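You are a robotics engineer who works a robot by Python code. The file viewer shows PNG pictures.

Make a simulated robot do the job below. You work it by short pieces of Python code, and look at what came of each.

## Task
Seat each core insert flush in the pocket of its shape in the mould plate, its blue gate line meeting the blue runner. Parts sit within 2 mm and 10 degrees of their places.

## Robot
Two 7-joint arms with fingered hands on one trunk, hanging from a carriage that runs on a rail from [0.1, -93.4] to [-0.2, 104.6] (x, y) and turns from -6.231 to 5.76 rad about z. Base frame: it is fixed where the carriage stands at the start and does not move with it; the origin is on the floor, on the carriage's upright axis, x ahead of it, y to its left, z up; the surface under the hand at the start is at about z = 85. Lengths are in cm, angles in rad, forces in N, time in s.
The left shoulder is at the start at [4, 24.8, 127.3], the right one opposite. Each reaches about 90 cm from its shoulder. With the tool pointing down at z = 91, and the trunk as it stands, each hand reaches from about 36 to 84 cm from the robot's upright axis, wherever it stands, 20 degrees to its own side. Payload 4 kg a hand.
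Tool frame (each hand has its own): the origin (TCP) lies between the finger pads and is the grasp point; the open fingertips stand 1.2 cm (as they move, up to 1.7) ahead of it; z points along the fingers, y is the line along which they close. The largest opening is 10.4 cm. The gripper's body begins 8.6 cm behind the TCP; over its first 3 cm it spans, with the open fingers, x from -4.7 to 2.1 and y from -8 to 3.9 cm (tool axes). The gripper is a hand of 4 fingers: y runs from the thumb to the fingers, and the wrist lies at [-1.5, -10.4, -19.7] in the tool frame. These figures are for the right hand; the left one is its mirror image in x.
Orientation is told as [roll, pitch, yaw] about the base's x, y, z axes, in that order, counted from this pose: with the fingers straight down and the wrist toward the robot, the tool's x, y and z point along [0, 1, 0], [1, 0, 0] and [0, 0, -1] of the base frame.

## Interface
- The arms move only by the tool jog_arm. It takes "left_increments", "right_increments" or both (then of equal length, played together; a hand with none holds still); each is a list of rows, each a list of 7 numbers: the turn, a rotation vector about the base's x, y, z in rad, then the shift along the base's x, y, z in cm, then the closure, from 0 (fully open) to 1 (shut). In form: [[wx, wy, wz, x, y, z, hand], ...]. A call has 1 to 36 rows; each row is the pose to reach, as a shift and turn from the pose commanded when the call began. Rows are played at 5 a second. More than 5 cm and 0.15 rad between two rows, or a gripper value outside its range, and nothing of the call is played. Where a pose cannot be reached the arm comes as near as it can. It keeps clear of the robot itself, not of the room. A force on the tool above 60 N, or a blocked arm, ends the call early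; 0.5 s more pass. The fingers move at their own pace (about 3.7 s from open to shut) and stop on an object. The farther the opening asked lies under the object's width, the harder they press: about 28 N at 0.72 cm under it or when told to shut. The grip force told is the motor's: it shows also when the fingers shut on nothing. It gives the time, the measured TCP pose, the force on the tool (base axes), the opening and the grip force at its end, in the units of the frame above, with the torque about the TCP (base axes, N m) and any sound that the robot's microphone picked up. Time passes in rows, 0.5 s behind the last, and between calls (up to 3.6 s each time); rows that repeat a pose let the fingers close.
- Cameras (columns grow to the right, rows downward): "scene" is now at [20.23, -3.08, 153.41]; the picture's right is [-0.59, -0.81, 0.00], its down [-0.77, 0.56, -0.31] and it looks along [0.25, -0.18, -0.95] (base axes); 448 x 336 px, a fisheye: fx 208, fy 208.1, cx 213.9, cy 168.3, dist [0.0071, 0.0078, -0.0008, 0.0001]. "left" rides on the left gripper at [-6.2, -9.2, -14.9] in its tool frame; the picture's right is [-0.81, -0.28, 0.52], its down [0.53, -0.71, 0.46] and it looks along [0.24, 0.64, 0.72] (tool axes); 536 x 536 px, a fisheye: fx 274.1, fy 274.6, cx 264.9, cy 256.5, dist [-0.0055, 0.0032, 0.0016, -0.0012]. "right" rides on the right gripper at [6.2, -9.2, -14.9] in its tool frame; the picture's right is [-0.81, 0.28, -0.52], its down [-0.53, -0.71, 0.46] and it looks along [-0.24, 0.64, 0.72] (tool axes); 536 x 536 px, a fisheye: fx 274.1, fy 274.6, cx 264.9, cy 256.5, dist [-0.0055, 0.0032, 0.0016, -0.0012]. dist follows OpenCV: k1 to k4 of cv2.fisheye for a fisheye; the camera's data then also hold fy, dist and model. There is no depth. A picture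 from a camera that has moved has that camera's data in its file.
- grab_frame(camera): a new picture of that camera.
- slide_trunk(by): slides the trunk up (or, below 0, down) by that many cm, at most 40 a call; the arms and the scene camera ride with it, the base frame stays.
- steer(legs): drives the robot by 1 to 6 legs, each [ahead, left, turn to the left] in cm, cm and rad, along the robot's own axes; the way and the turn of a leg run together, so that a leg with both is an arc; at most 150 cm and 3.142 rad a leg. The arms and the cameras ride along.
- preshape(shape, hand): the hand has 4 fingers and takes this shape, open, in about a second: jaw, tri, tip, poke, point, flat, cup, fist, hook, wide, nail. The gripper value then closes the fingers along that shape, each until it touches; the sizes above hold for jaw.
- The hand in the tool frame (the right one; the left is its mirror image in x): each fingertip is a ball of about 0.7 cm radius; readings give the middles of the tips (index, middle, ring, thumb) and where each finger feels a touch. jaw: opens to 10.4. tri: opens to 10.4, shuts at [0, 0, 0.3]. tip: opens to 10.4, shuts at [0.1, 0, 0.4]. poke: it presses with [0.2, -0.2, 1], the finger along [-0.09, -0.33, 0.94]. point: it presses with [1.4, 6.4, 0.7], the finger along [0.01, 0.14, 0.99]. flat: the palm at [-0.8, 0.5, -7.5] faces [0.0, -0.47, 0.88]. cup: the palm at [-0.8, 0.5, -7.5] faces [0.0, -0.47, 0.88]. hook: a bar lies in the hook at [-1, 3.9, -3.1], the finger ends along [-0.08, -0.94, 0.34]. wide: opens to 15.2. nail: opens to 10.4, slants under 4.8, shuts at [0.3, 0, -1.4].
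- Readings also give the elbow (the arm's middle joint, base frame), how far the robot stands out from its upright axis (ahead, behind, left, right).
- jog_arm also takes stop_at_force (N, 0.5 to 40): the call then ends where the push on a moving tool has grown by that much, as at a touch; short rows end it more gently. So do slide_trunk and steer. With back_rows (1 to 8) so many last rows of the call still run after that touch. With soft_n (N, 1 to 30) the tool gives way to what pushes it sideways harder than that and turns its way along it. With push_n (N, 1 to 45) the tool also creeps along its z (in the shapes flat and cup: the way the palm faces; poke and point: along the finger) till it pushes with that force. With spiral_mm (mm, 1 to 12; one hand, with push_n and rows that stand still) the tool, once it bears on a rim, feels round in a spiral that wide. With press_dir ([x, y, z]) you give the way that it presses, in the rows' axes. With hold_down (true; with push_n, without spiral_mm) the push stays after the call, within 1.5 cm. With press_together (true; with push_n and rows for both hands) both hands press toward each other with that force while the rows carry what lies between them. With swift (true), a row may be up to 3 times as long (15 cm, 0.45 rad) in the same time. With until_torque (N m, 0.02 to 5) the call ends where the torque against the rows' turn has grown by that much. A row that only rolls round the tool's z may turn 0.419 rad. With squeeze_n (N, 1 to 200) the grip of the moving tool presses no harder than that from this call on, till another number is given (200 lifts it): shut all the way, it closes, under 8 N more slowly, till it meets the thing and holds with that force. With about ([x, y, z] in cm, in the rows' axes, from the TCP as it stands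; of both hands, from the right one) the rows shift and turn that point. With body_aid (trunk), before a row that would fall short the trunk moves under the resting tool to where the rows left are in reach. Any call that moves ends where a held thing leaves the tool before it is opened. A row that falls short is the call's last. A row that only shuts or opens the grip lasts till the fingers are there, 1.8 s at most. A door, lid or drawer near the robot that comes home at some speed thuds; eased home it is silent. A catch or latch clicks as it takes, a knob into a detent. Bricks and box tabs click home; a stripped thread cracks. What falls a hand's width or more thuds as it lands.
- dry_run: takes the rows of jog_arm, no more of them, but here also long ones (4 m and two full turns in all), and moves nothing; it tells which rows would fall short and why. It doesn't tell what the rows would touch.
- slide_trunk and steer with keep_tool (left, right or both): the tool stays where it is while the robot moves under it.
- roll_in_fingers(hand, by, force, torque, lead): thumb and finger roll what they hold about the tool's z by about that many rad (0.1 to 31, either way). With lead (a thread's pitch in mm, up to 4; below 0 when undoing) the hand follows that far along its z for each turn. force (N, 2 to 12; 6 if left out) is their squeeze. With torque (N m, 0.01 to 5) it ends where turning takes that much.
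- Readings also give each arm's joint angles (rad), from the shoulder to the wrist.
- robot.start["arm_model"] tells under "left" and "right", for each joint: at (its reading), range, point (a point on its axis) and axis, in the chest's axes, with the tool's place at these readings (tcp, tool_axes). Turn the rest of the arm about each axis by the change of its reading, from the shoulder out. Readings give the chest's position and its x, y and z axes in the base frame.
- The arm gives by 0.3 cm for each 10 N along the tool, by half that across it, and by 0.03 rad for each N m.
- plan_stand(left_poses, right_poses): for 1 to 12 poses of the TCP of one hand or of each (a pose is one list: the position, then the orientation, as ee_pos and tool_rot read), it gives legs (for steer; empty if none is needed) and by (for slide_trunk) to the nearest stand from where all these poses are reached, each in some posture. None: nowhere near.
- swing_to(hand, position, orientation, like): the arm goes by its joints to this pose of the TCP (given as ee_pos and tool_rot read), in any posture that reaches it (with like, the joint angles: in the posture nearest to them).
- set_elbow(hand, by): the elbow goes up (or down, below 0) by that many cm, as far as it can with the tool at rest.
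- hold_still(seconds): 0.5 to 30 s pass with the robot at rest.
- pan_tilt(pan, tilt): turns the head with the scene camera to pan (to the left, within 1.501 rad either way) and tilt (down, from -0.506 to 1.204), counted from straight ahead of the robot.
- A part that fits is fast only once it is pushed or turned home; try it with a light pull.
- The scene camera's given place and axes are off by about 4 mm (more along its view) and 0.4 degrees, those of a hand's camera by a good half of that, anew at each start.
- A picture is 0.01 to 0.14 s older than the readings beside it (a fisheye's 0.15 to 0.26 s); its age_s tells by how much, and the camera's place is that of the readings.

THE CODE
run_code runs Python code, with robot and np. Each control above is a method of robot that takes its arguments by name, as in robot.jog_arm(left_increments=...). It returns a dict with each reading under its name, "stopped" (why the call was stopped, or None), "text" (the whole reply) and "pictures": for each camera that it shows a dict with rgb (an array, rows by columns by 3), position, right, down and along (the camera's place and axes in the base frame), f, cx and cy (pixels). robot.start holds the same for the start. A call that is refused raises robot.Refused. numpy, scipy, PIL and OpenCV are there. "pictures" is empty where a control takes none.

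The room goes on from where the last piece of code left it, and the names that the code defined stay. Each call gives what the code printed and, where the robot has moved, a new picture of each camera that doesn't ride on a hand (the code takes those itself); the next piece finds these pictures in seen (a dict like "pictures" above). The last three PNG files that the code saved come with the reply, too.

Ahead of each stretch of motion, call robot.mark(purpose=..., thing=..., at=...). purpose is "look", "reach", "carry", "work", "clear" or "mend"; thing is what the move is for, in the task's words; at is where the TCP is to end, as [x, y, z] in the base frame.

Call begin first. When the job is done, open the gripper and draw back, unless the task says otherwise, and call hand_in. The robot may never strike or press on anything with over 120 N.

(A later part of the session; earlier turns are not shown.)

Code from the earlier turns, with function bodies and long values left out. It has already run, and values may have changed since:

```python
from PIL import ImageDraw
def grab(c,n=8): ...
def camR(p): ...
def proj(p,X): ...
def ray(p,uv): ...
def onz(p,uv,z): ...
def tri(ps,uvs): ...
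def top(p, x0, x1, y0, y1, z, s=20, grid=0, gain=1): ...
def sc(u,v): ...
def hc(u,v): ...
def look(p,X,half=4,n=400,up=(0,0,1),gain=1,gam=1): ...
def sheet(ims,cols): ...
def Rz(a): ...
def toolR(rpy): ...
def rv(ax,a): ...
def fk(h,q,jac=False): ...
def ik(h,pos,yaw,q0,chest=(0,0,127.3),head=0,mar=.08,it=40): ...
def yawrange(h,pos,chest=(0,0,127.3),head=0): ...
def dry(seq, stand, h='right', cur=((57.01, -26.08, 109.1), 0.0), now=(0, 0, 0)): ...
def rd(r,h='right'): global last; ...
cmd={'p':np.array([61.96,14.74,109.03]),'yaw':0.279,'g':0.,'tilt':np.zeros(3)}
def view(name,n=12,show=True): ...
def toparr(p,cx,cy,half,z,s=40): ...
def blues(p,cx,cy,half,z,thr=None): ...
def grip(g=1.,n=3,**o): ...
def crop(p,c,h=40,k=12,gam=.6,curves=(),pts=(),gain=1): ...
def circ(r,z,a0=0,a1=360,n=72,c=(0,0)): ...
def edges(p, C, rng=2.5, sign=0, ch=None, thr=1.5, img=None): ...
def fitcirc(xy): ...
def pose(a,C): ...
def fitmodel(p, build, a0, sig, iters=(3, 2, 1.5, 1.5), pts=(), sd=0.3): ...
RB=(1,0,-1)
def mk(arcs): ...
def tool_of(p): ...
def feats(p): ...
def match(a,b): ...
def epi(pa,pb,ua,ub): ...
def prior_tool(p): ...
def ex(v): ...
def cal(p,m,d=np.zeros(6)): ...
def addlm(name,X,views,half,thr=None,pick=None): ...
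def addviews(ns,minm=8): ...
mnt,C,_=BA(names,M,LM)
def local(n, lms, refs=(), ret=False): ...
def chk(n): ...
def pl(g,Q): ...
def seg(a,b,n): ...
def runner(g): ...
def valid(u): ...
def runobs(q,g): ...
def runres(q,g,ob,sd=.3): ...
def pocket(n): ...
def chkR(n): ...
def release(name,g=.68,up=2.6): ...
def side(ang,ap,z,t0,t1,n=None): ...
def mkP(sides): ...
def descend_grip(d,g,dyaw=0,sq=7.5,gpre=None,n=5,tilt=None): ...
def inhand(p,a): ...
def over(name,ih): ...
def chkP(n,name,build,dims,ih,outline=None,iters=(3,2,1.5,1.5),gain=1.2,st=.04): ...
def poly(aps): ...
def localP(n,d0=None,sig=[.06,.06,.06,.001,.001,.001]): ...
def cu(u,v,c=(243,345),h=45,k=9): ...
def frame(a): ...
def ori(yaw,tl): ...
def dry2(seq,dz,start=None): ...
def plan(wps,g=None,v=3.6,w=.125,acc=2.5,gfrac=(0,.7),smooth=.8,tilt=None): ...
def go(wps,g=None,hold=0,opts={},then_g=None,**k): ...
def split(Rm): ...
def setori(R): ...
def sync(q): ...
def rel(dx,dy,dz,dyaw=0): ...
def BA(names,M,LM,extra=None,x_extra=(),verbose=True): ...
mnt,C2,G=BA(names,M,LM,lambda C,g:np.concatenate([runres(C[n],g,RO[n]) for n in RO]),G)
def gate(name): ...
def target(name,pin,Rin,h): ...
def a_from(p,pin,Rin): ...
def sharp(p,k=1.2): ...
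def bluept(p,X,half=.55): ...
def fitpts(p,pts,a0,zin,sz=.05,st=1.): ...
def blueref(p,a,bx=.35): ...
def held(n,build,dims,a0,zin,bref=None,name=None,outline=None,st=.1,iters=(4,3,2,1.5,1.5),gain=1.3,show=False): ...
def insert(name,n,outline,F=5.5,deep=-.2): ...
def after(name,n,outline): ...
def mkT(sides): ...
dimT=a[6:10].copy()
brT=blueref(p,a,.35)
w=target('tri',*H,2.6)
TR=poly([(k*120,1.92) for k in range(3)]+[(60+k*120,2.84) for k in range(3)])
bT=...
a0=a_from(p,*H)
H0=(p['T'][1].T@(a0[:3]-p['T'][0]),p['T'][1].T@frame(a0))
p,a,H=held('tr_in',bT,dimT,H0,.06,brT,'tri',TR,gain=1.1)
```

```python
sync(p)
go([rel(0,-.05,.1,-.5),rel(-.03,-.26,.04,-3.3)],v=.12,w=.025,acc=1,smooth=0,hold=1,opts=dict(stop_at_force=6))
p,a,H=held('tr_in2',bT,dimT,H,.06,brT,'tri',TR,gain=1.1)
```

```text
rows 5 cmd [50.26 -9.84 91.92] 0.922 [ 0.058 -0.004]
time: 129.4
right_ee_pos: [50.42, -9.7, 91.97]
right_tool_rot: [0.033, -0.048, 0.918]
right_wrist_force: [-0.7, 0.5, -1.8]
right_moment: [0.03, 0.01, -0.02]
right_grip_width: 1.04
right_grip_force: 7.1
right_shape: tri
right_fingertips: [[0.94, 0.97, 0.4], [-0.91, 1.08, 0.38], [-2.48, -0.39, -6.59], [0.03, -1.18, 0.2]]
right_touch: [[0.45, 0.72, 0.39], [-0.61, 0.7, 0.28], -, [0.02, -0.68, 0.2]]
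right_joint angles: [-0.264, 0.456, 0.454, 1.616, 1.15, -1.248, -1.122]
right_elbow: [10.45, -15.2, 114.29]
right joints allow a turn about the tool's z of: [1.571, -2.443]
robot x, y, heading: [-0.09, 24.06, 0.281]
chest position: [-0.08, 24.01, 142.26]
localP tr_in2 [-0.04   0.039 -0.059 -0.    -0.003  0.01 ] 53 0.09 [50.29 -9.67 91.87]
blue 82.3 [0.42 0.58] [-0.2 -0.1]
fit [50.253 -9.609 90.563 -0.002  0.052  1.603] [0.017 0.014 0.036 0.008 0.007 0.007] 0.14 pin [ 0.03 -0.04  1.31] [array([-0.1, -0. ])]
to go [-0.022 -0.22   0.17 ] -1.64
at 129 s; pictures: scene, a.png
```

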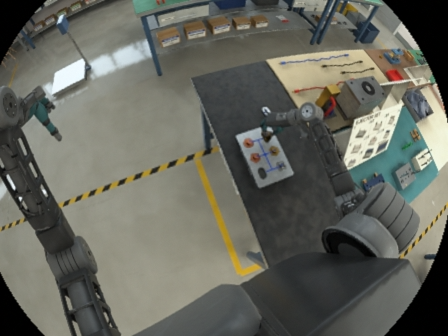

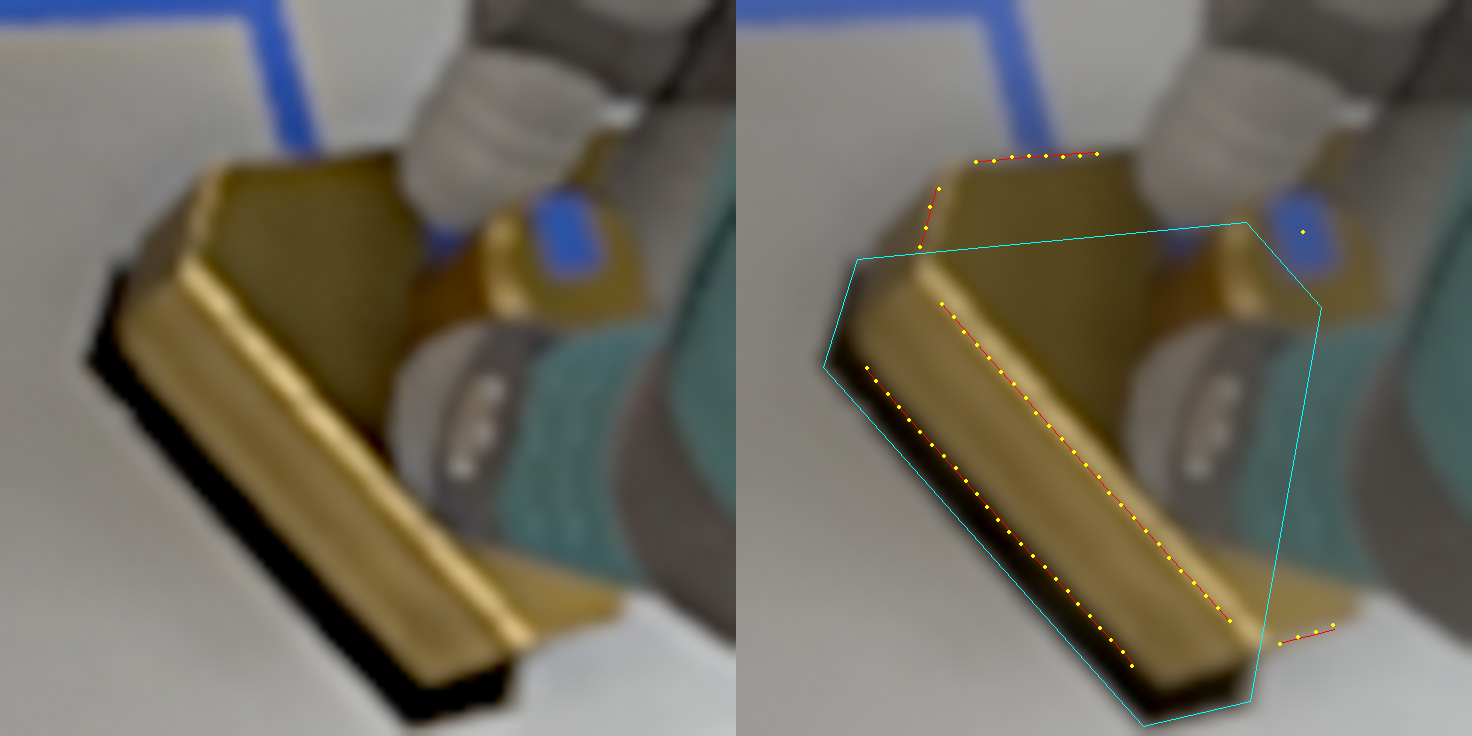

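```python
go([rel(.02,-.22,0,-1.5),rel(.02,-.24,-.5,-1.5),rel(-.02,-.24,-2.05,-1.5)],v=.2,w=.02,acc=1.5,smooth=0,hold=1,opts=dict(stop_at_force=6))
p=after('tri','tr_in3',TR)
```

```text
STOPPED stopped in row 6 (right hand): the force on the tool changed by as much as was asked; the commanded pose now lies on the row's line, as far along as the tool got
rows 15 cmd [50.26 -9.94 91.81] 0.891 [ 0.06  -0.006]
time: 131.1
right_ee_pos: [50.26, -9.94, 91.81]
right_tool_rot: [0.033, -0.05, 0.89]
right_wrist_force: [-1.1, 0.8, -1.9]
right_moment: [0.0, 0.03, 0.01]
right_grip_width: 1.05
right_grip_force: 7.5
right_shape: tri
right_fingertips: [[0.9, 1.09, 0.46], [-0.91, 1.08, 0.38], [-2.48, -0.39, -6.59], [0.09, -1.26, 0.24]]
right_touch: [[0.65, 0.65, 0.44], [-0.49, 0.66, 0.46], -, [0.05, -0.68, 0.2]]
right_joint angles: [-0.271, 0.447, 0.463, 1.623, 1.14, -1.234, -1.101]
right_elbow: [10.18, -14.87, 113.72]
right joints allow a turn about the tool's z of: [1.396, -2.443]
robot x, y, heading: [-0.09, 24.06, 0.281]
chest position: [-0.08, 24.0, 142.25]
stopped in row 6 (right hand): the force on the tool changed by as much as was asked; the commanded pose now lies on the row's line, as far along as the tool got
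localP tr_in3 [ 0.052 -0.017 -0.072 -0.     0.    -0.001] 53 0.06 [50.31 -9.93 91.78]
insert - pocket [ 0.15 -0.03  1.73]
at 131 s; pictures: scene, a.png
```

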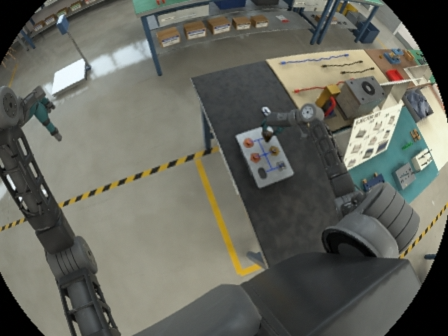

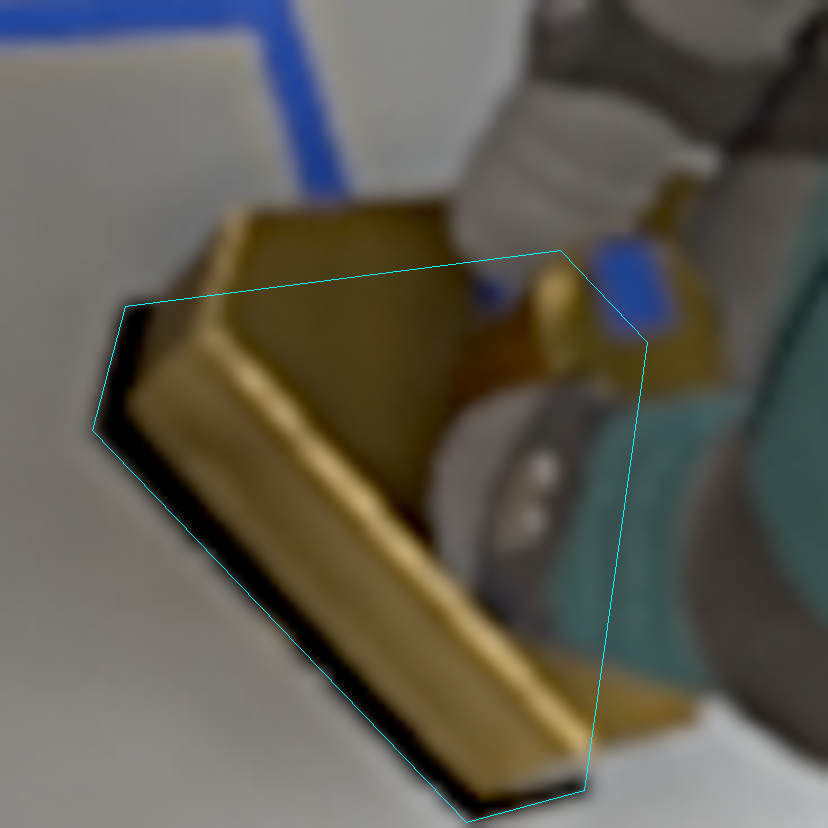

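```python
p,a,H2=held('tr_in3',bT,dimT,(H[0]*[1,1,0]+[0,0,1.14],H[1]),.01,brT,'tri',TR,gain=1.1)
ims=[]
for z in(G[2],G[2]+.2):
    im=top(sharp(p,.6),46.5,53.5,-13.7,-6.7,z,100,.5,1.5); d_=ImageDraw.Draw(im)
    for o,col in((TR,'cyan'),(poly([(k*120,1.81) for k in range(3)]+[(60+k*120,2.73) for k in range(3)]),'red')):
        Q=pose([*pocket('tri'),0,0,gate('tri')],o); d_.line([((-6.7-y)*100,(53.5-x)*100) for x,y,_ in Q],fill=col)
    ims.append(im)
sheet(ims,2).save('b.png')
```

```text
localP tr_in3 [ 0.052 -0.017 -0.072 -0.     0.    -0.001] 53 0.06 [50.31 -9.93 91.78]
blue 78.0 [0.44 0.57] [-1.8 -0.4]
fit [50.202 -9.831 90.632 -0.022  0.024  1.544] [0.008 0.009 0.01  0.01  0.006 0.008] 0.18 pin [ 0.11 -0.05  1.15] [array([ 0.1, -0.3])]
to go [-0.025  0.043  0.103] 1.75
at 131 s; pictures: a.png, b.png
```

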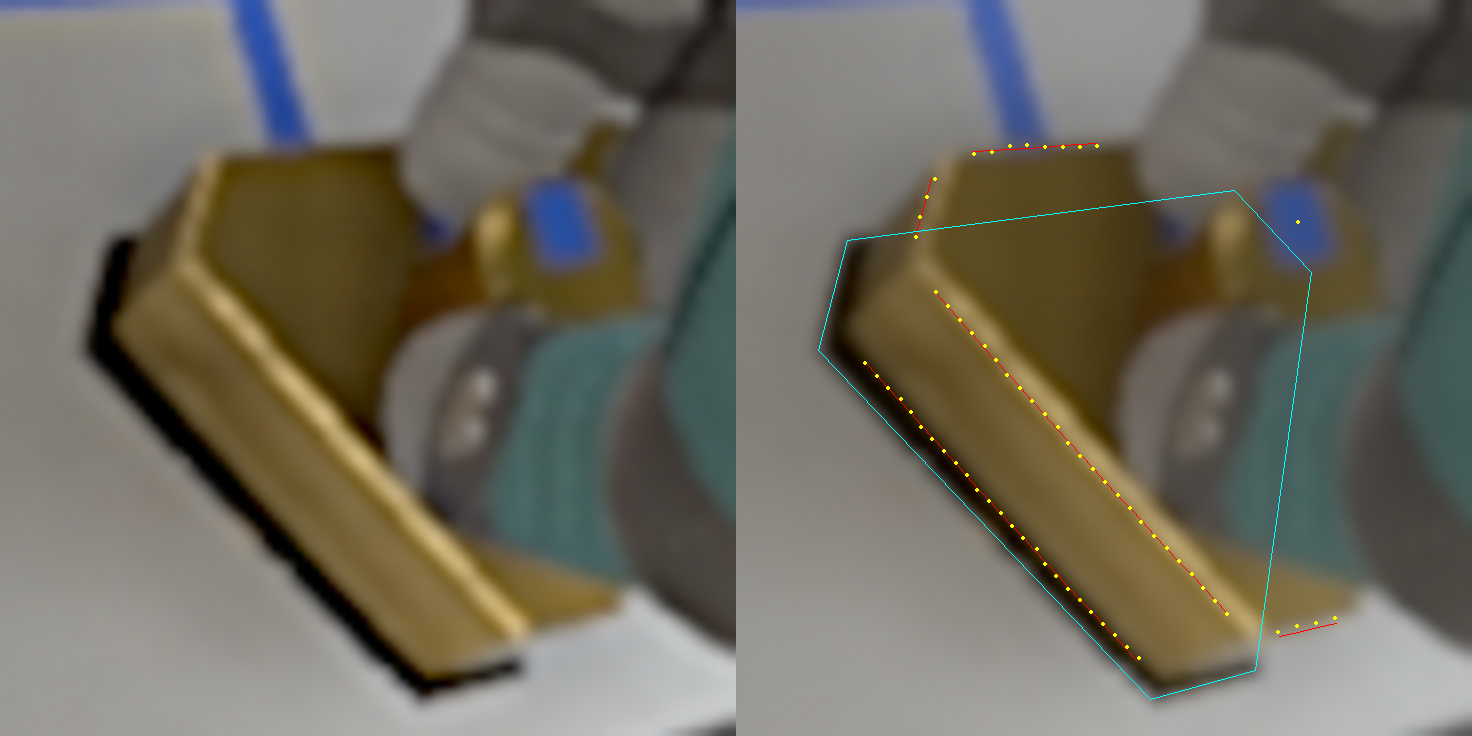

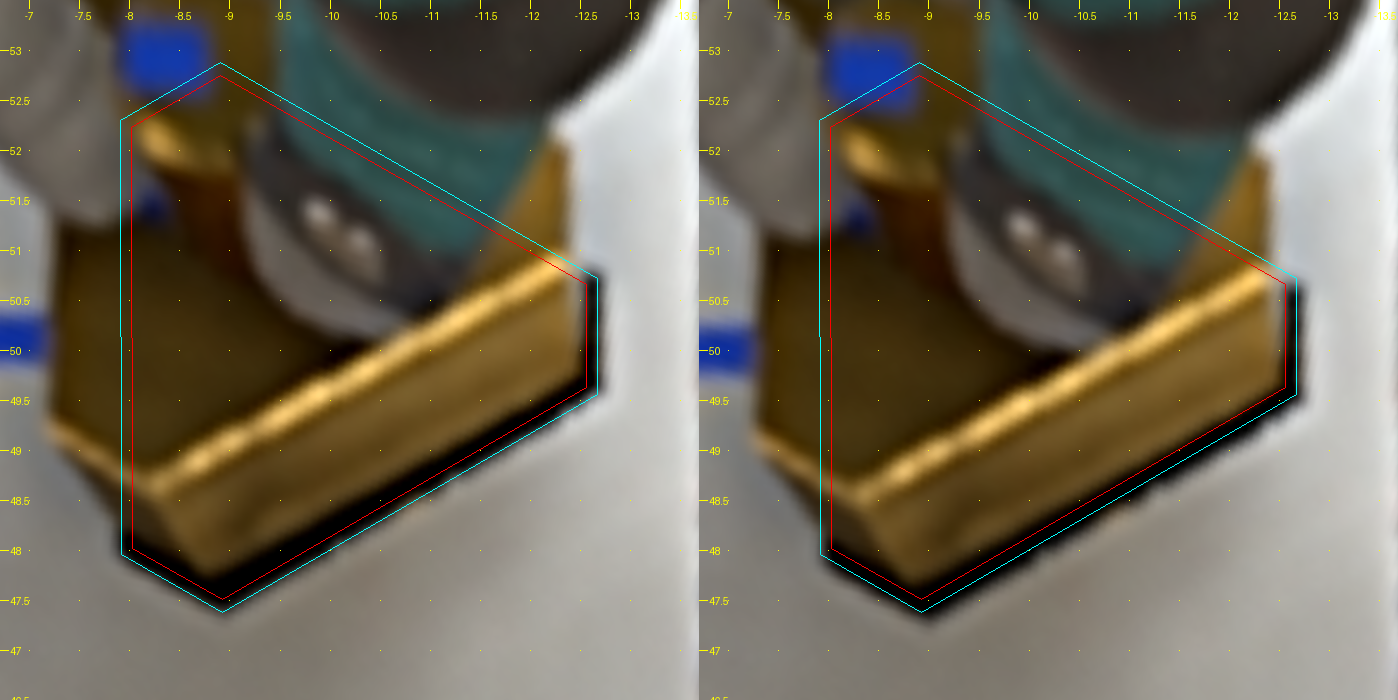

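```python
H=H2
go([rel(-.11,.07,0,1.9),rel(-.13,.08,-.5,1.9),rel(-.13,.08,-2.0,1.9)],v=.2,w=.02,acc=1.5,smooth=0,hold=1,opts=dict(stop_at_force=7))
p=after('tri','tr_in4',TR)
```

```text
rows 15 cmd [50.13 -9.86 89.81] 0.924 [ 0.06  -0.006]
time: 134.2
right_ee_pos: [50.13, -10.0, 89.88]
right_tool_rot: [0.032, -0.051, 0.926]
right_wrist_force: [-2.0, -0.1, 0.9]
right_moment: [0.01, 0.01, -0.02]
right_grip_width: 0.96
right_grip_force: 7.0
right_shape: tri
right_fingertips: [[0.93, 0.94, 0.39], [-0.91, 1.08, 0.38], [-2.48, -0.39, -6.59], [0.14, -1.34, 0.35]]
right_touch: [[0.59, 0.58, 0.32], [-0.59, 0.72, 0.33], -, [0.03, -0.71, 0.33]]
right_joint angles: [-0.255, 0.447, 0.44, 1.559, 1.157, -1.22, -1.173]
right_elbow: [10.41, -14.91, 113.77]
right joints allow a turn about the tool's z of: [1.396, -2.443]
robot x, y, heading: [-0.09, 24.06, 0.281]
chest position: [-0.09, 24.0, 142.26]
localP tr_in4 [-0.03   0.052 -0.047 -0.     0.    -0.   ] 53 0.08 [50.14 -9.93 89.93]
insert - pocket [-0.1  -0.    0.05]
at 134 s; pictures: scene, a.png
```

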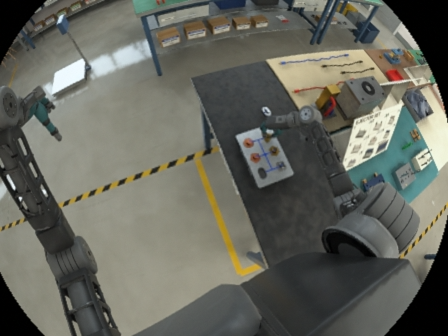

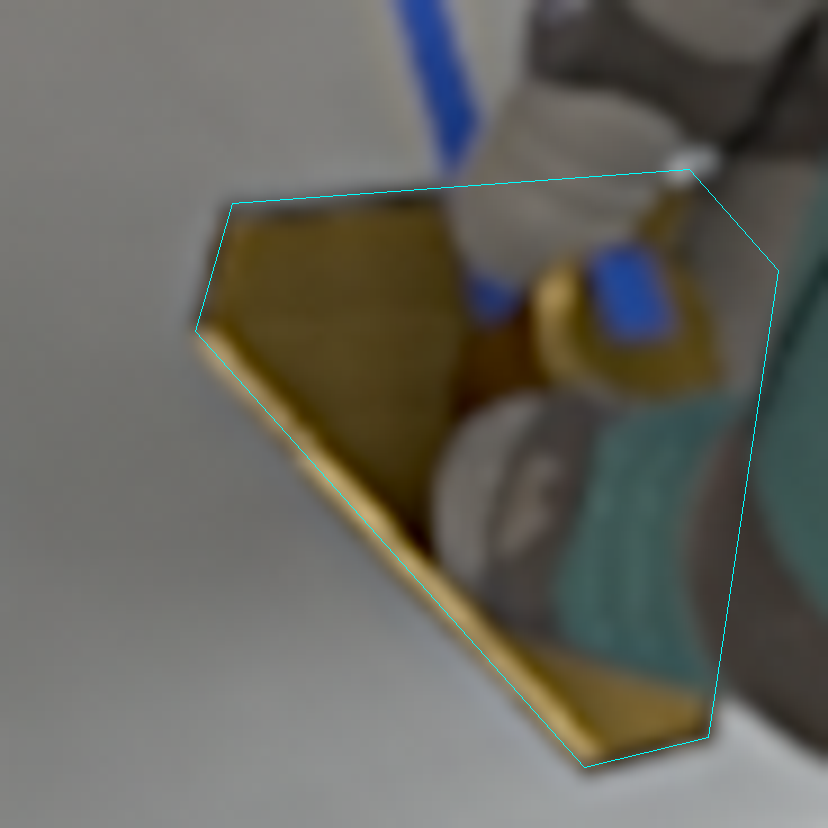

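```python
def obl(r,hl,z,s0,s1,n=None):
    # stadium outline, gate along +x; s: 0..1 gate side, 1..2 +y cap, 2..3 back side, 3..4 -y cap
    n=n or max(4,int(abs(s1-s0)*22)); o=[]
    for s in np.linspace(s0,s1,n):
        s%=4; k=int(s); f=s-k
        o.append([(r,-hl+2*hl*f),(r*np.cos(np.pi*f),hl+r*np.sin(np.pi*f)),(-r,hl-2*hl*f),(-r*np.cos(np.pi*f),-hl-r*np.sin(np.pi*f))][k]+(z,))
    return np.array(o)
def mkO(arcs):
    def build(a): return [(pose(a,obl(a[6]+(0 if k=='top' else a[7]),a[9],0 if k=='top' else -a[8],s0,s1)),sg,ch) for k,s0,s1,sg,ch in arcs]
    return build
bO=mkO([('top',.7,4.3,-1,None)])
for n in('round_h3','round_pre2','slip2'):
    aO,s,U,e=fitmodel(C[n],bO,[63.23,-16.55,87.17,0,0,np.radians(97.5),1.6,-.05,1.76,1.],[1,1,.001,.001,.001,.2,.3,.001,.001,.3]); print(aO.round(3),np.degrees(aO[5]),e)
for n in('sq_t1','round_o2','pe_o'):
    a_,s,U,e=fitmodel(C[n],mkO([('top',.7,4.3,1,None)]),[*pocket('oblong'),0,0,gate('oblong'),1.62,-.05,1.76,1.],[1,1,.001,.001,.001,.2,.3,.001,.001,.3]); print(a_.round(3),pocket('oblong').round(3),e)
yO=np.degrees(aO[5])-180; pk=pocket('oblong')
print(dry2([(50.1,-9.9,92.6,53),(*aO[:2],92,yO),(*aO[:2],88.3,yO),(62,-15.8,94.4,yO+6),(50,-9,94.4,0),(pk[0],pk[1],94.4,90),(pk[0],pk[1],89.8,90)],0))
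release('triangle',g=.72,up=2.7)
robot.mark(purpose='reach',thing='oblong core insert',at=[float(aO[0]),float(aO[1]),88.3])
go([(62.5,-16.2,92.4,yO+8),(*aO[:2],91,yO),(*aO[:2],90.3,yO)],g=.72,v=3,w=.135,hold=1)
view('ob_h'); p=localP('ob_h',sig=[.08,.08,.08,.003,.003,.003])
crop(p,proj(p,aO[:3]),50,9,gam=.7,gain=1.1,curves=[(c,'red') for c,_,_ in bO(aO)]).save('a.png')
```

```text
[ 63.248 -16.581  87.17   -0.     -0.      1.719   1.597  -0.05    1.76    0.997] 98.48872343271519 0.162661568115012
[ 63.238 -16.578  87.17    0.     -0.      1.712   1.59   -0.05    1.76    0.997] 98.07446603571061 0.18250884355218236
[ 63.236 -16.592  87.17    0.     -0.      1.709   1.592  -0.05    1.76    1.012] 97.89269959652296 0.17126189022633848
[35.706 -0.769 88.737 -0.    -0.    -1.568  1.572 -0.05   1.76   0.999] [35.716 -0.68  88.737] 0.13682057386254887
[35.765 -0.637 88.737 -0.     0.    -1.559  1.62  -0.05   1.76   0.966] [35.716 -0.68  88.737] 0.192464869754278
[35.731 -0.746 88.737  0.    -0.    -1.578  1.567 -0.05   1.76   0.999] [35.716 -0.68  88.737] 0.15749159385262276
(11, 'every row is in reach')
time: 136.7
right_ee_pos: [50.14, -9.81, 92.52]
right_tool_rot: [0.031, -0.048, 0.925]
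right_wrist_force: [0.6, -0.8, -0.6]
right_moment: [0.0, -0.07, -0.02]
right_grip_width: 3.03
right_grip_force: 0.1
right_shape: tri
right_fingertips: [[0.98, 2.13, 0.32], [-0.96, 2.19, 0.29], [-2.53, -0.65, -5.54], [0.06, -2.32, 0.39]]
right_joint angles: [-0.276, 0.464, 0.459, 1.639, 1.161, -1.257, -1.112]
right_elbow: [9.95, -15.54, 114.21]
right joints allow a turn about the tool's z of: [1.571, -2.443]
robot x, y, heading: [-0.09, 24.06, 0.281]
chest position: [-0.07, 24.0, 142.25]
rows 22 cmd [ 63.24 -16.59  90.3 ] -1.433 [0. 0.]
time: 141.4
right_ee_pos: [63.15, -16.68, 90.34]
right_tool_rot: [0.001, 0.006, -1.433]
right_wrist_force: [-0.1, 0.7, -0.5]
right_moment: [-0.01, 0.0, -0.01]
right_grip_width: 3.03
right_grip_force: 0.1
right_shape: tri
right_fingertips: [[0.98, 2.13, 0.32], [-0.96, 2.19, 0.29], [-2.53, -0.65, -5.54], [0.06, -2.32, 0.39]]
right_joint angles: [0.337, 0.204, 0.344, 1.176, -0.559, -1.414, 1.374]
right_elbow: [25.62, -2.48, 113.46]
right joints allow a turn about the tool's z of: [0.873, -2.793]
robot x, y, heading: [-0.09, 24.06, 0.281]
chest position: [-0.06, 24.0, 142.23]
localP ob_h [-0.102  0.041  0.019  0.001 -0.003  0.001] 17 0.09 [ 63.08 -16.82  90.33]
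at 141 s; pictures: scene, r.png, a.png
```

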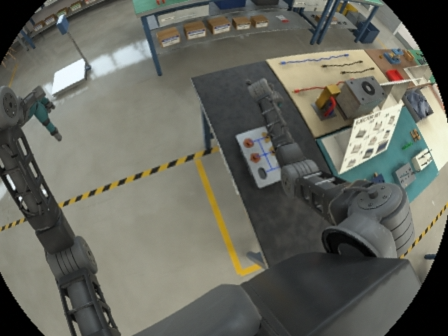

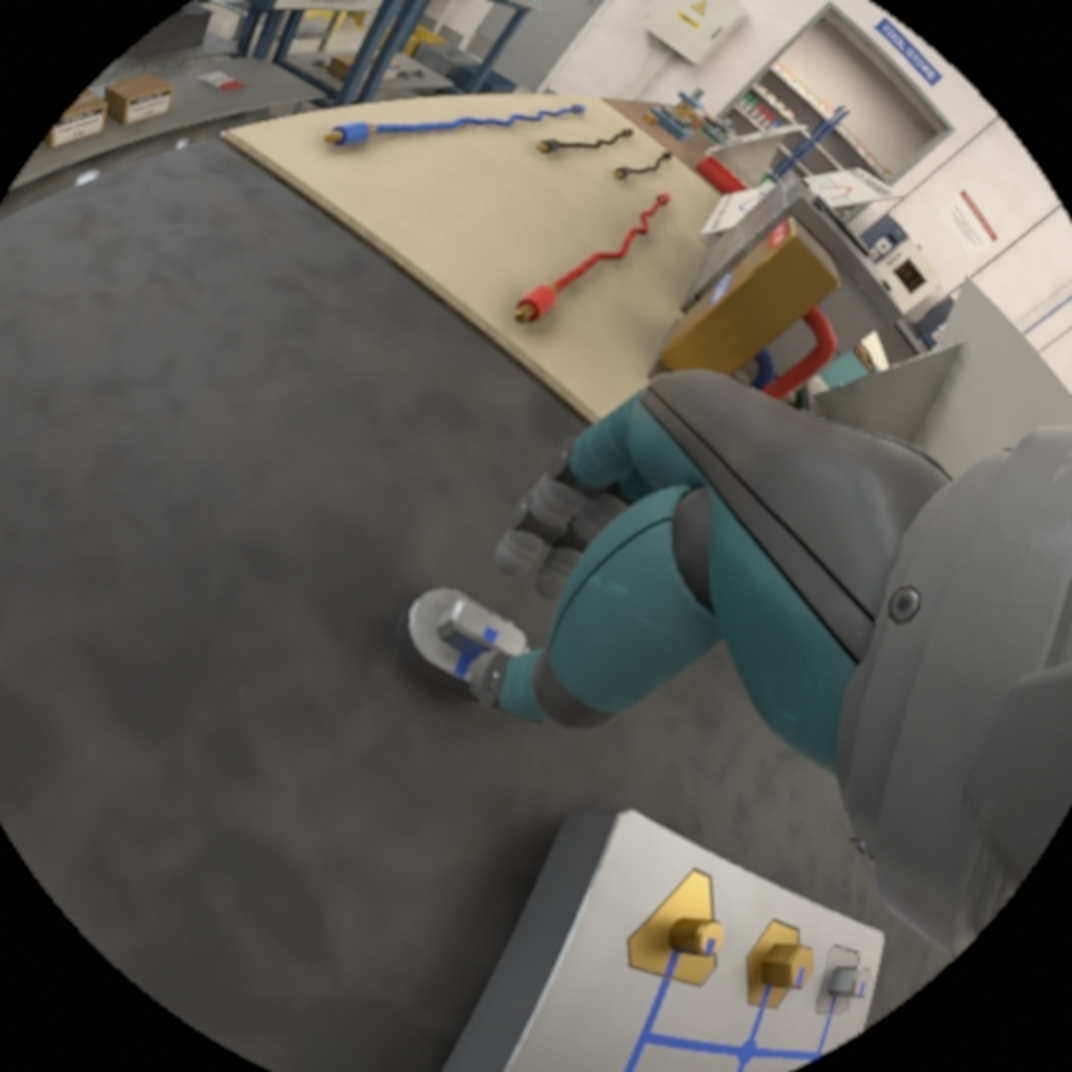

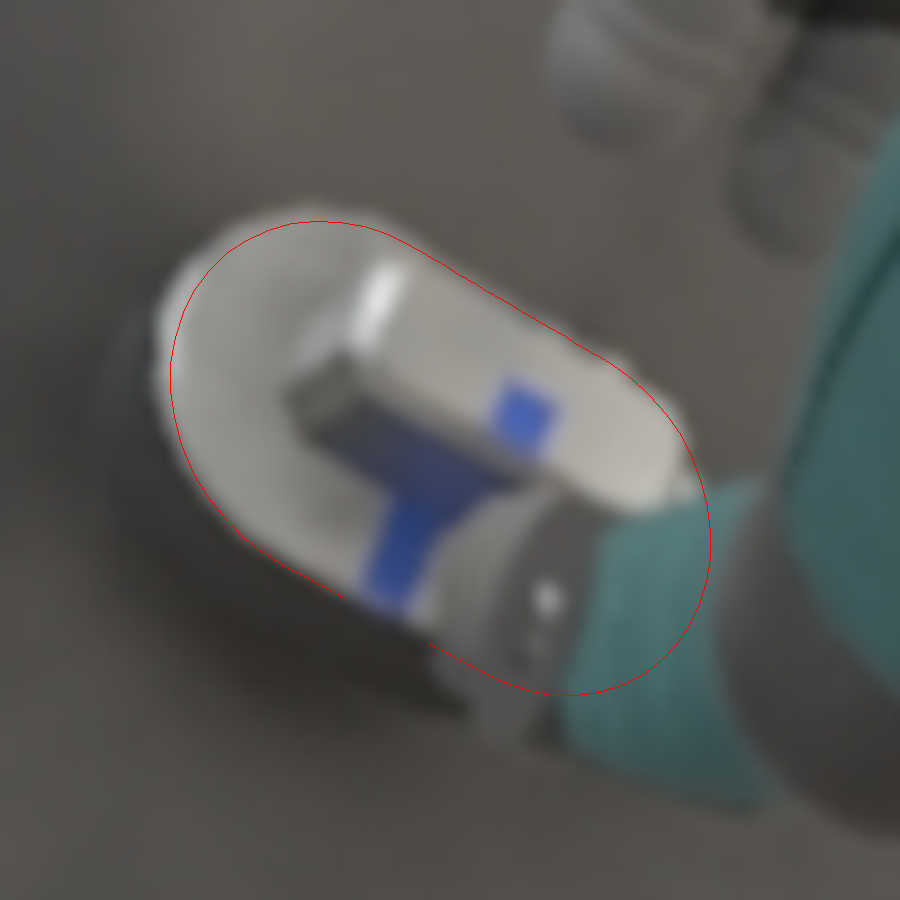

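```python
bO=mkO([('top',3.,4.3,-1,None),('bot',3.5,4.5,1,None)])
a,s,U,e=fitmodel(p,bO,[63.35,-16.6,87.17,0,0,np.radians(98),1.593,-.05,1.76,1.],[1,1,.001,.001,.001,.01,.01,.02,.05,.001],iters=(4,3,2,1.5)); print(a.round(3),e,inhand(p,a))
dimO=a[6:10].copy(); sync(p); ih=inhand(p,a)
d=p['T'][1]@(ih[0]-[.06,0,1.22]); print(d)
go([rel(d[0],d[1],d[2]*.4),rel(*d)],g=.77,v=.8,acc=2,gfrac=(.3,1),then_g=1.,hold=3,opts=dict(stop_at_force=6,squeeze_n=6.8))
bO=mkO([('top',3.1,4.25,-1,None),('bot',3.5,4.9,1,None)])
H=(np.array([.06,0,1.22]),p['T'][1].T@frame(a))
p,a,H=held('ob_g',bO,dimO,H,.08,st=.005); brO=blueref(p,a,.28); print(brO)
```

```text
[ 63.388 -16.625  87.17    0.      0.      1.71    1.589  -0.034   1.803   1.   ] 0.21153212845207886 (array([ 0.32263141, -0.13397037,  3.15700461]), np.float64(-3.141336321934955))
[ 0.24712479  0.17967461 -1.93534403]
rows 8 cmd [ 63.33 -16.64  88.39] -1.432 [ 0.006 -0.003]
time: 144.6
right_ee_pos: [63.47, -16.45, 88.36]
right_tool_rot: [0.001, 0.005, -1.431]
right_wrist_force: [-0.3, -1.2, 0.2]
right_mean force: [0.02, -0.11, 0.39]
right_moment: [-0.02, -0.01, -0.01]
right_grip_width: 0.94
right_grip_force: 6.3
right_shape: tri
right_fingertips: [[0.79, 1.14, 0.41], [-0.94, 0.99, 0.37], [-2.48, -0.7, -6.27], [0.12, -1.32, 0.3]]
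right_touch: [[0.91, 0.55, 0.48], [-0.91, 0.5, 0.47], -, [0.02, -0.79, 0.27]]
right_joint angles: [0.358, 0.206, 0.335, 1.089, -0.569, -1.361, 1.412]
right_elbow: [25.74, -2.37, 113.33]
right joints allow a turn about the tool's z of: [0.698, -2.618]
robot x, y, heading: [-0.09, 24.06, 0.281]
chest position: [-0.06, 23.99, 142.23]
localP ob_g [-0.017 -0.027 -0.025 -0.    -0.002  0.001] 11 0.04 [ 63.44 -16.53  88.28]
fit [ 63.329 -16.377  87.047  -0.      0.001   1.671] [0.013 0.043 0.071 0.005 0.005 0.039] 0.16 pin [-0.09 -0.16  1.23] []
[0.16763909 0.08360466 1.57992691]
at 145 s; pictures: scene, a.png
```

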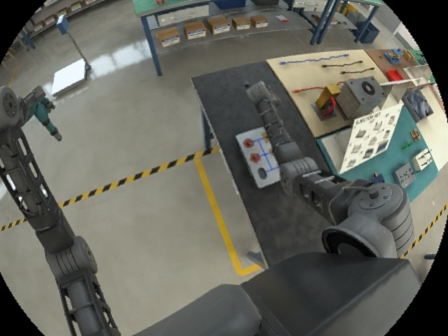

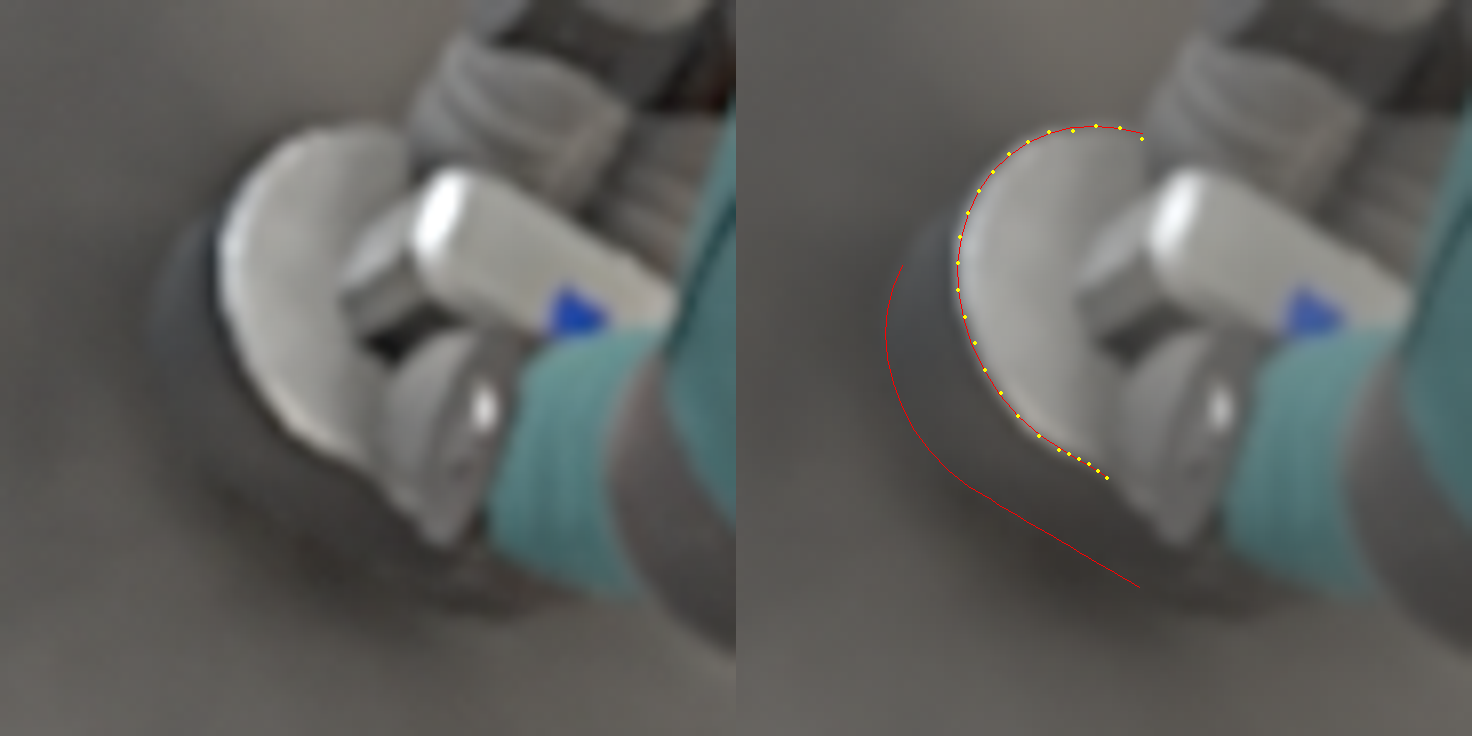

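```python
def mkO2(arcs,kx=.56):
    b0=mkO(arcs)
    return lambda a: b0(a)+[(pose(a,side(180,kx,1.52,-.7,1.05,16)),0,None)]
bO=mkO2([('top',3.15,4.2,-1,None)])
p,a,H=held('ob_g',bO,dimO,(H[0]*[1,1,0]+[0,0,1.15],H[1]),.04,st=.003); brO=blueref(p,a,.2); print(brO,inhand(p,a))
sync(p); y_=cmd['yaw']; cmd['yaw']=1.5; w=target('oblong',*H,2.5); t0=target('oblong',*H,0); cmd['yaw']=y_; print(np.round(w,3)); assert 80<w[3]<100
robot.mark(purpose='carry',thing='oblong core insert',at=[float(v) for v in t0[:3]])
go([rel(0,0,1.2),(61,-15.3,94.5,-68),(w[0]+.6,w[1]-.35,94.4,w[3]-5),(w[0],w[1],w[2]+.6,*w[3:]),w],v=2.4,w=.125,acc=3,hold=1)
bO=mkO2([('top',3.55,4.2,0,None),('bot',3.6,5.1,0,None)])
OB=obl(1.64,1.,0,0,4,90)
p,a,H1=held('ob_o',bO,dimO,H,.04,brO,'oblong',OB,gain=1.,show=True,iters=(2.5,2,1.5,1.5),st=.04)
```

```text
localP ob_g [-0.017 -0.027 -0.025 -0.    -0.002  0.001] 11 0.04 [ 63.44 -16.53  88.28]
fit [ 63.358 -16.38   87.181   0.001   0.001   1.732] [0.008 0.025 0.036 0.003 0.003 0.011] 0.21 pin [-0.07 -0.16  1.1 ] []
[0.2619729  0.04113588 1.57991363] (array([-0.066112  , -0.15578096,  1.09800327]), np.float64(-3.121077062265189))
[35.656 -0.52  92.334 89.015 -0.003  0.003]
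rows 30 cmd [35.66 -0.52 92.33] 1.554 [-0.003  0.003]
time: 150.9
right_ee_pos: [35.63, -0.48, 92.29]
right_tool_rot: [0.001, -0.001, 1.552]
right_wrist_force: [-0.7, 0.0, -1.0]
right_moment: [-0.04, 0.01, 0.0]
right_grip_width: 0.93
right_grip_force: 7.1
right_shape: tri
right_fingertips: [[0.76, 1.02, 0.4], [-0.94, 0.99, 0.37], [-2.53, -0.36, -6.52], [-0.03, -1.4, 0.33]]
right_touch: [[0.84, 0.55, 0.45], [-0.94, 0.43, 0.39], -, [-0.06, -0.74, 0.33]]
right_joint angles: [-0.714, 1.098, 0.031, 1.997, 1.571, -0.799, -1.281]
right_elbow: [11.62, -28.56, 129.38]
right joints allow a turn about the tool's z of: [1.745, -2.793]
robot x, y, heading: [-0.09, 24.06, 0.281]
chest position: [-0.07, 24.0, 142.26]
localP ob_o [ 0.002 -0.006  0.033  0.001 -0.     0.001] 58 0.05 [35.7  -0.46 92.33]
blue 33.4 [0.37 0.49] [0.5 0.3]
fit [35.829 -0.697 91.18  -0.101 -0.006 -1.622] [0.014 0.018 0.034 0.006 0.008 0.007] 0.28 pin [-0.13 -0.23  1.15] [array([ 0.1, -1. ])]
to go [-0.125  0.218 -0.454] 3.11
at 151 s; pictures: scene, r.png, a.png
```

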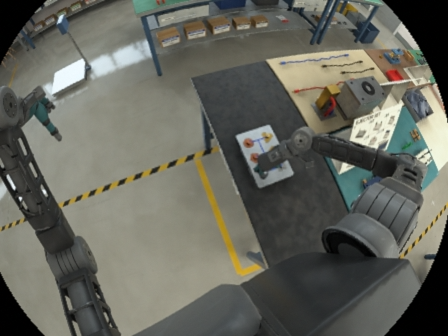

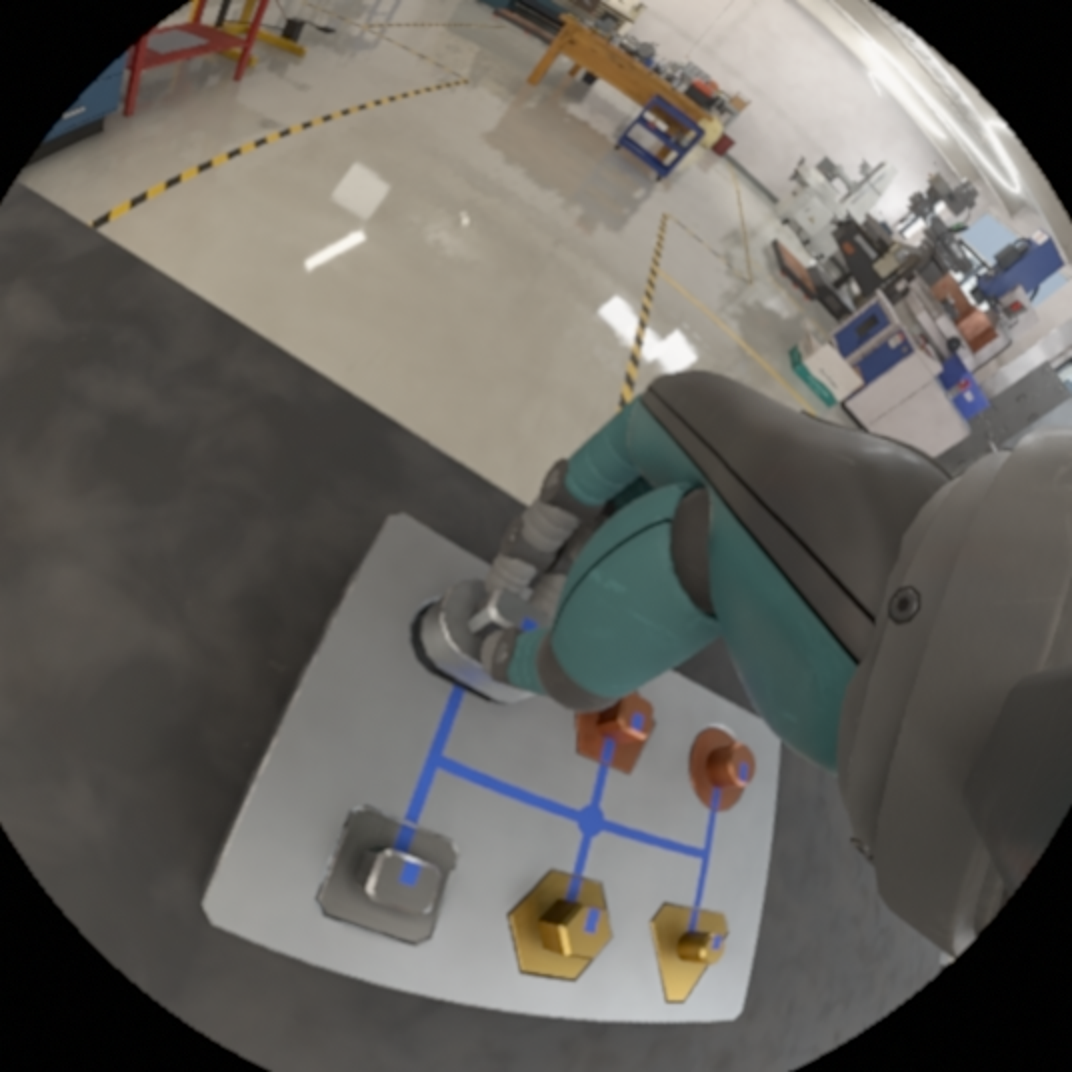

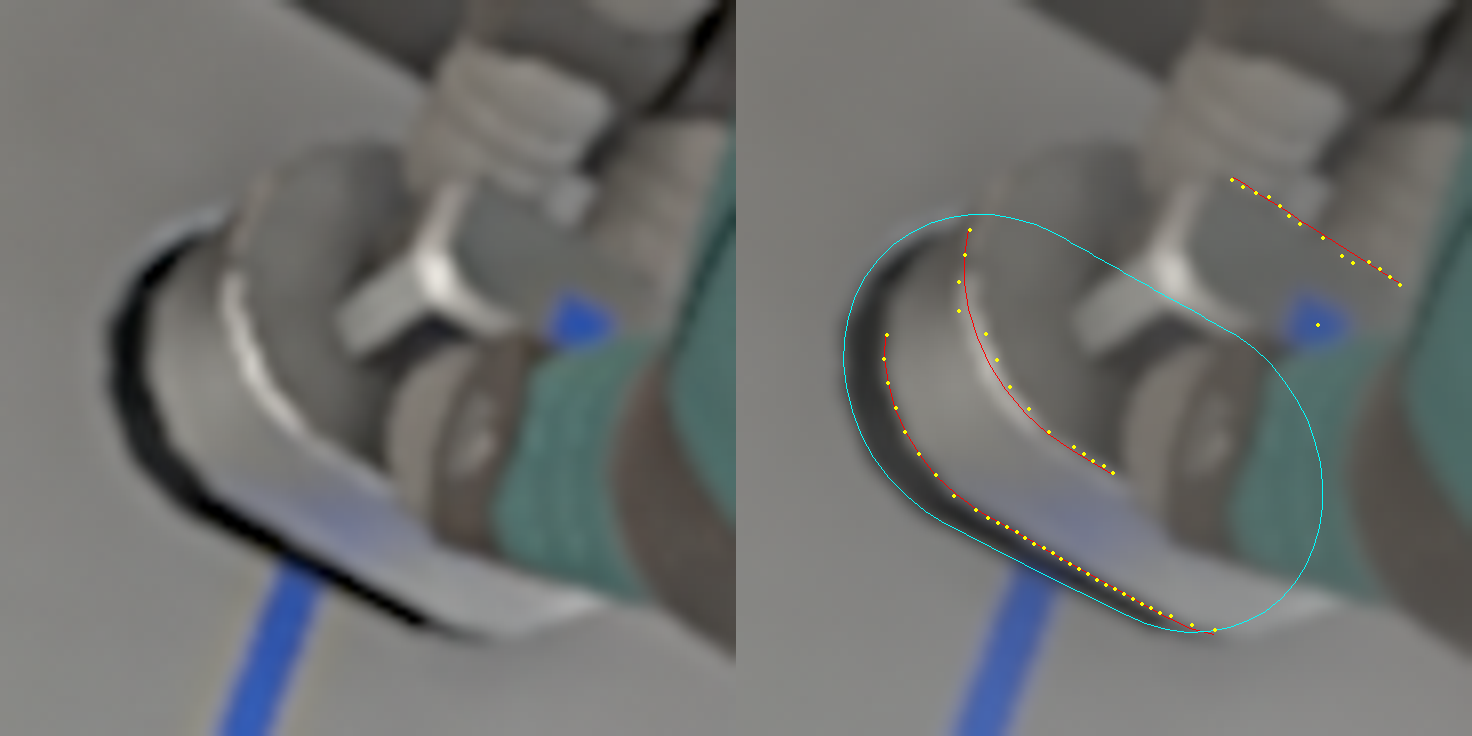

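```python
bO=mkO2([('top',3.15,3.3,1,None),('top',3.62,3.95,-1,None),('bot',3.55,4.95,-1,None)])
p,a,H=held('ob_o',bO,dimO,H1,.02,brO,'oblong',OB,gain=1.,iters=(2.,1.5,1.5),st=.1)
sync(p); w=target('oblong',*H,2.3); print(np.round(w,3))
go([w],v=.2,w=.04,acc=1.5,hold=1,opts=dict(stop_at_force=5))
p,a,H=held('ob_o2',bO,dimO,H,.02,brO,'oblong',OB,gain=1.,iters=(2.,1.5,1.5),st=.1)
```

```text
localP ob_o [ 0.002 -0.006  0.033  0.001 -0.     0.001] 58 0.05 [35.7  -0.46 92.33]
blue 33.5 [0.37 0.48] [-0.1  1. ]
fit [35.829 -0.713 91.19  -0.093 -0.018 -1.615] [0.009 0.011 0.019 0.005 0.007 0.007] 0.23 pin [-0.13 -0.25  1.14] [array([-0.1, -0.7])]
to go [-0.148  0.218 -0.462] 2.71
[35.602 -0.544 92.202 91.701  0.092  0.022]
rows 6 cmd [35.6  -0.54 92.2 ] 1.6 [0.092 0.022]
time: 152.4
right_ee_pos: [35.57, -0.49, 92.18]
right_tool_rot: [0.022, -0.087, 1.594]
right_wrist_force: [-0.4, 0.0, -0.8]
right_moment: [-0.02, 0.02, -0.03]
right_grip_width: 0.84
right_grip_force: 6.7
right_shape: tri
right_fingertips: [[0.89, 0.95, 0.42], [-0.94, 0.99, 0.37], [-2.53, -0.36, -6.52], [-0.03, -1.4, 0.33]]
right_touch: [[0.93, 0.57, 0.4], [-0.83, 0.4, 0.47], -, [0.02, -0.74, 0.26]]
right_joint angles: [-0.684, 1.051, 0.038, 1.927, 1.717, -0.88, -1.463]
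right_elbow: [10.96, -28.15, 128.09]
right joints allow a turn about the tool's z of: [1.92, -2.618]
robot x, y, heading: [-0.09, 24.06, 0.281]
chest position: [-0.06, 24.0, 142.26]
localP ob_o2 [ 0.052  0.032  0.041  0.001 -0.003  0.002] 58 0.06 [35.56 -0.46 92.23]
blue 40.1 [0.37 0.5 ] [0.1 0.7]
fit [35.666 -0.637 91.065  0.022 -0.009 -1.583] [0.01  0.013 0.019 0.004 0.007 0.008] 0.25 pin [-0.13 -0.28  1.14] [array([-0.7,  0.1])]
to go [ 0.032 -0.087 -0.329] 0.88
at 152 s; pictures: scene, a.png
```

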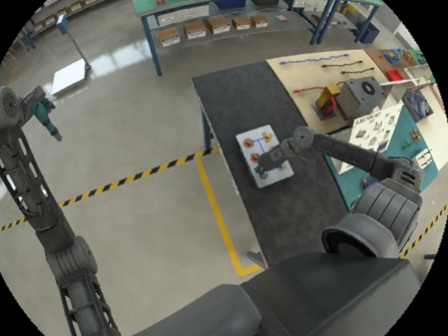

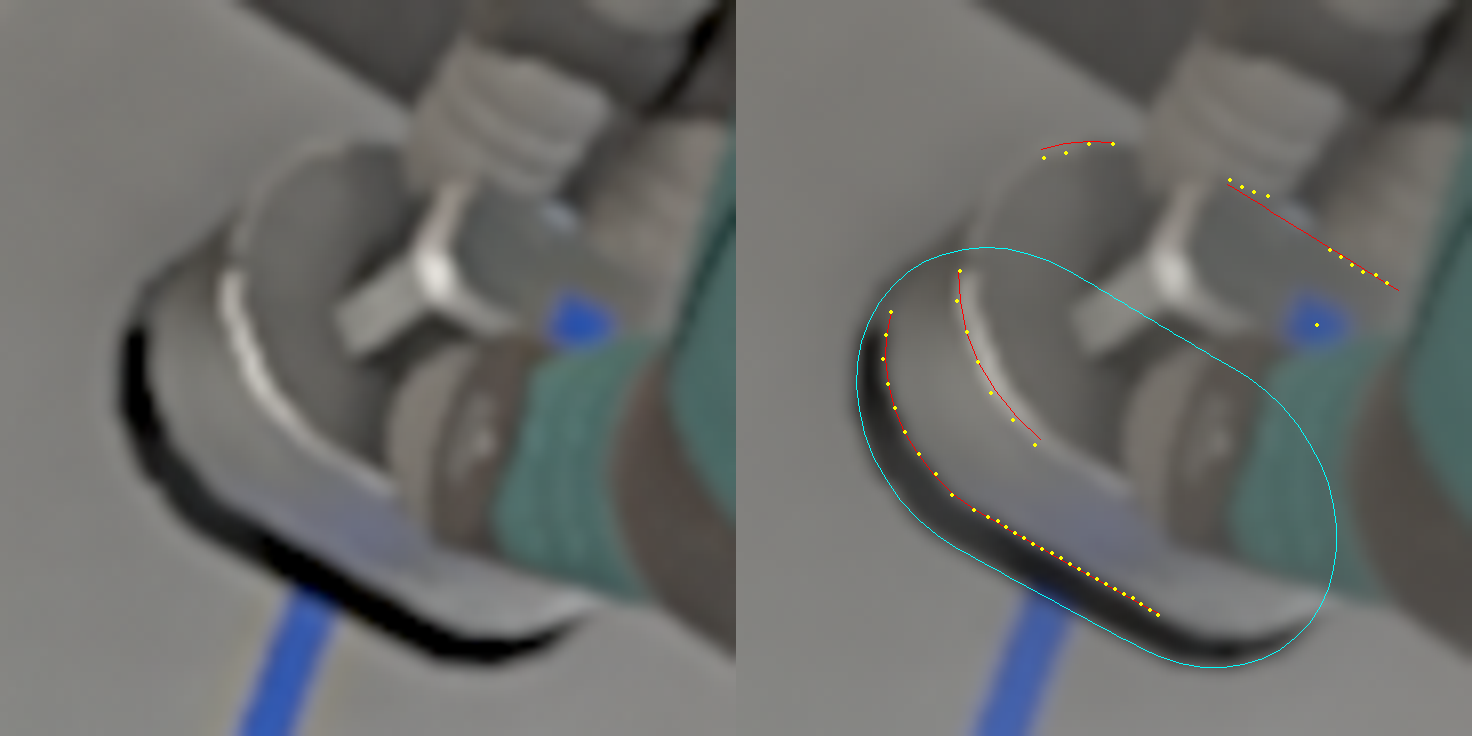

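```python
go([rel(.04,-.1,-.15,.8),rel(.04,-.1,-2.5,.8)],v=.27,w=.03,acc=1.5,smooth=0,hold=1,opts=dict(stop_at_force=6))
p=after('oblong','ob_in',OB)
```

```text
STOPPED stopped in row 6 (right hand): the force on the tool changed by as much as was asked; the commanded pose now lies on the row's line, as far along as the tool got
rows 12 cmd [35.62 -0.66 91.4 ] 1.611 [0.09  0.026]
time: 154.1
right_ee_pos: [35.62, -0.66, 91.4]
right_tool_rot: [0.022, -0.091, 1.61]
right_wrist_force: [-0.3, -0.2, -1.1]
right_moment: [-0.04, 0.01, 0.0]
right_grip_width: 0.86
right_grip_force: 6.5
right_shape: tri
right_fingertips: [[0.95, 0.95, 0.26], [-0.86, 0.9, 0.4], [-2.53, -0.36, -6.52], [-0.03, -1.4, 0.33]]
right_touch: [[0.87, 0.55, 0.33], [-0.97, 0.43, 0.39], -, [0.07, -0.94, 0.31]]
right_joint angles: [-0.658, 1.038, 0.016, 1.901, 1.721, -0.894, -1.492]
right_elbow: [10.91, -27.82, 127.26]
right joints allow a turn about the tool's z of: [1.92, -2.618]
robot x, y, heading: [-0.09, 24.06, 0.281]
chest position: [-0.08, 24.0, 142.26]
stopped in row 6 (right hand): the force on the tool changed by as much as was asked; the commanded pose now lies on the row's line, as far along as the tool got
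localP ob_in [ 0.074  0.065  0.02   0.001 -0.     0.002] 58 0.05 [35.61 -0.57 91.5 ]
insert - pocket [ 0.   -0.06  1.6 ]
at 154 s; pictures: scene, a.png
```

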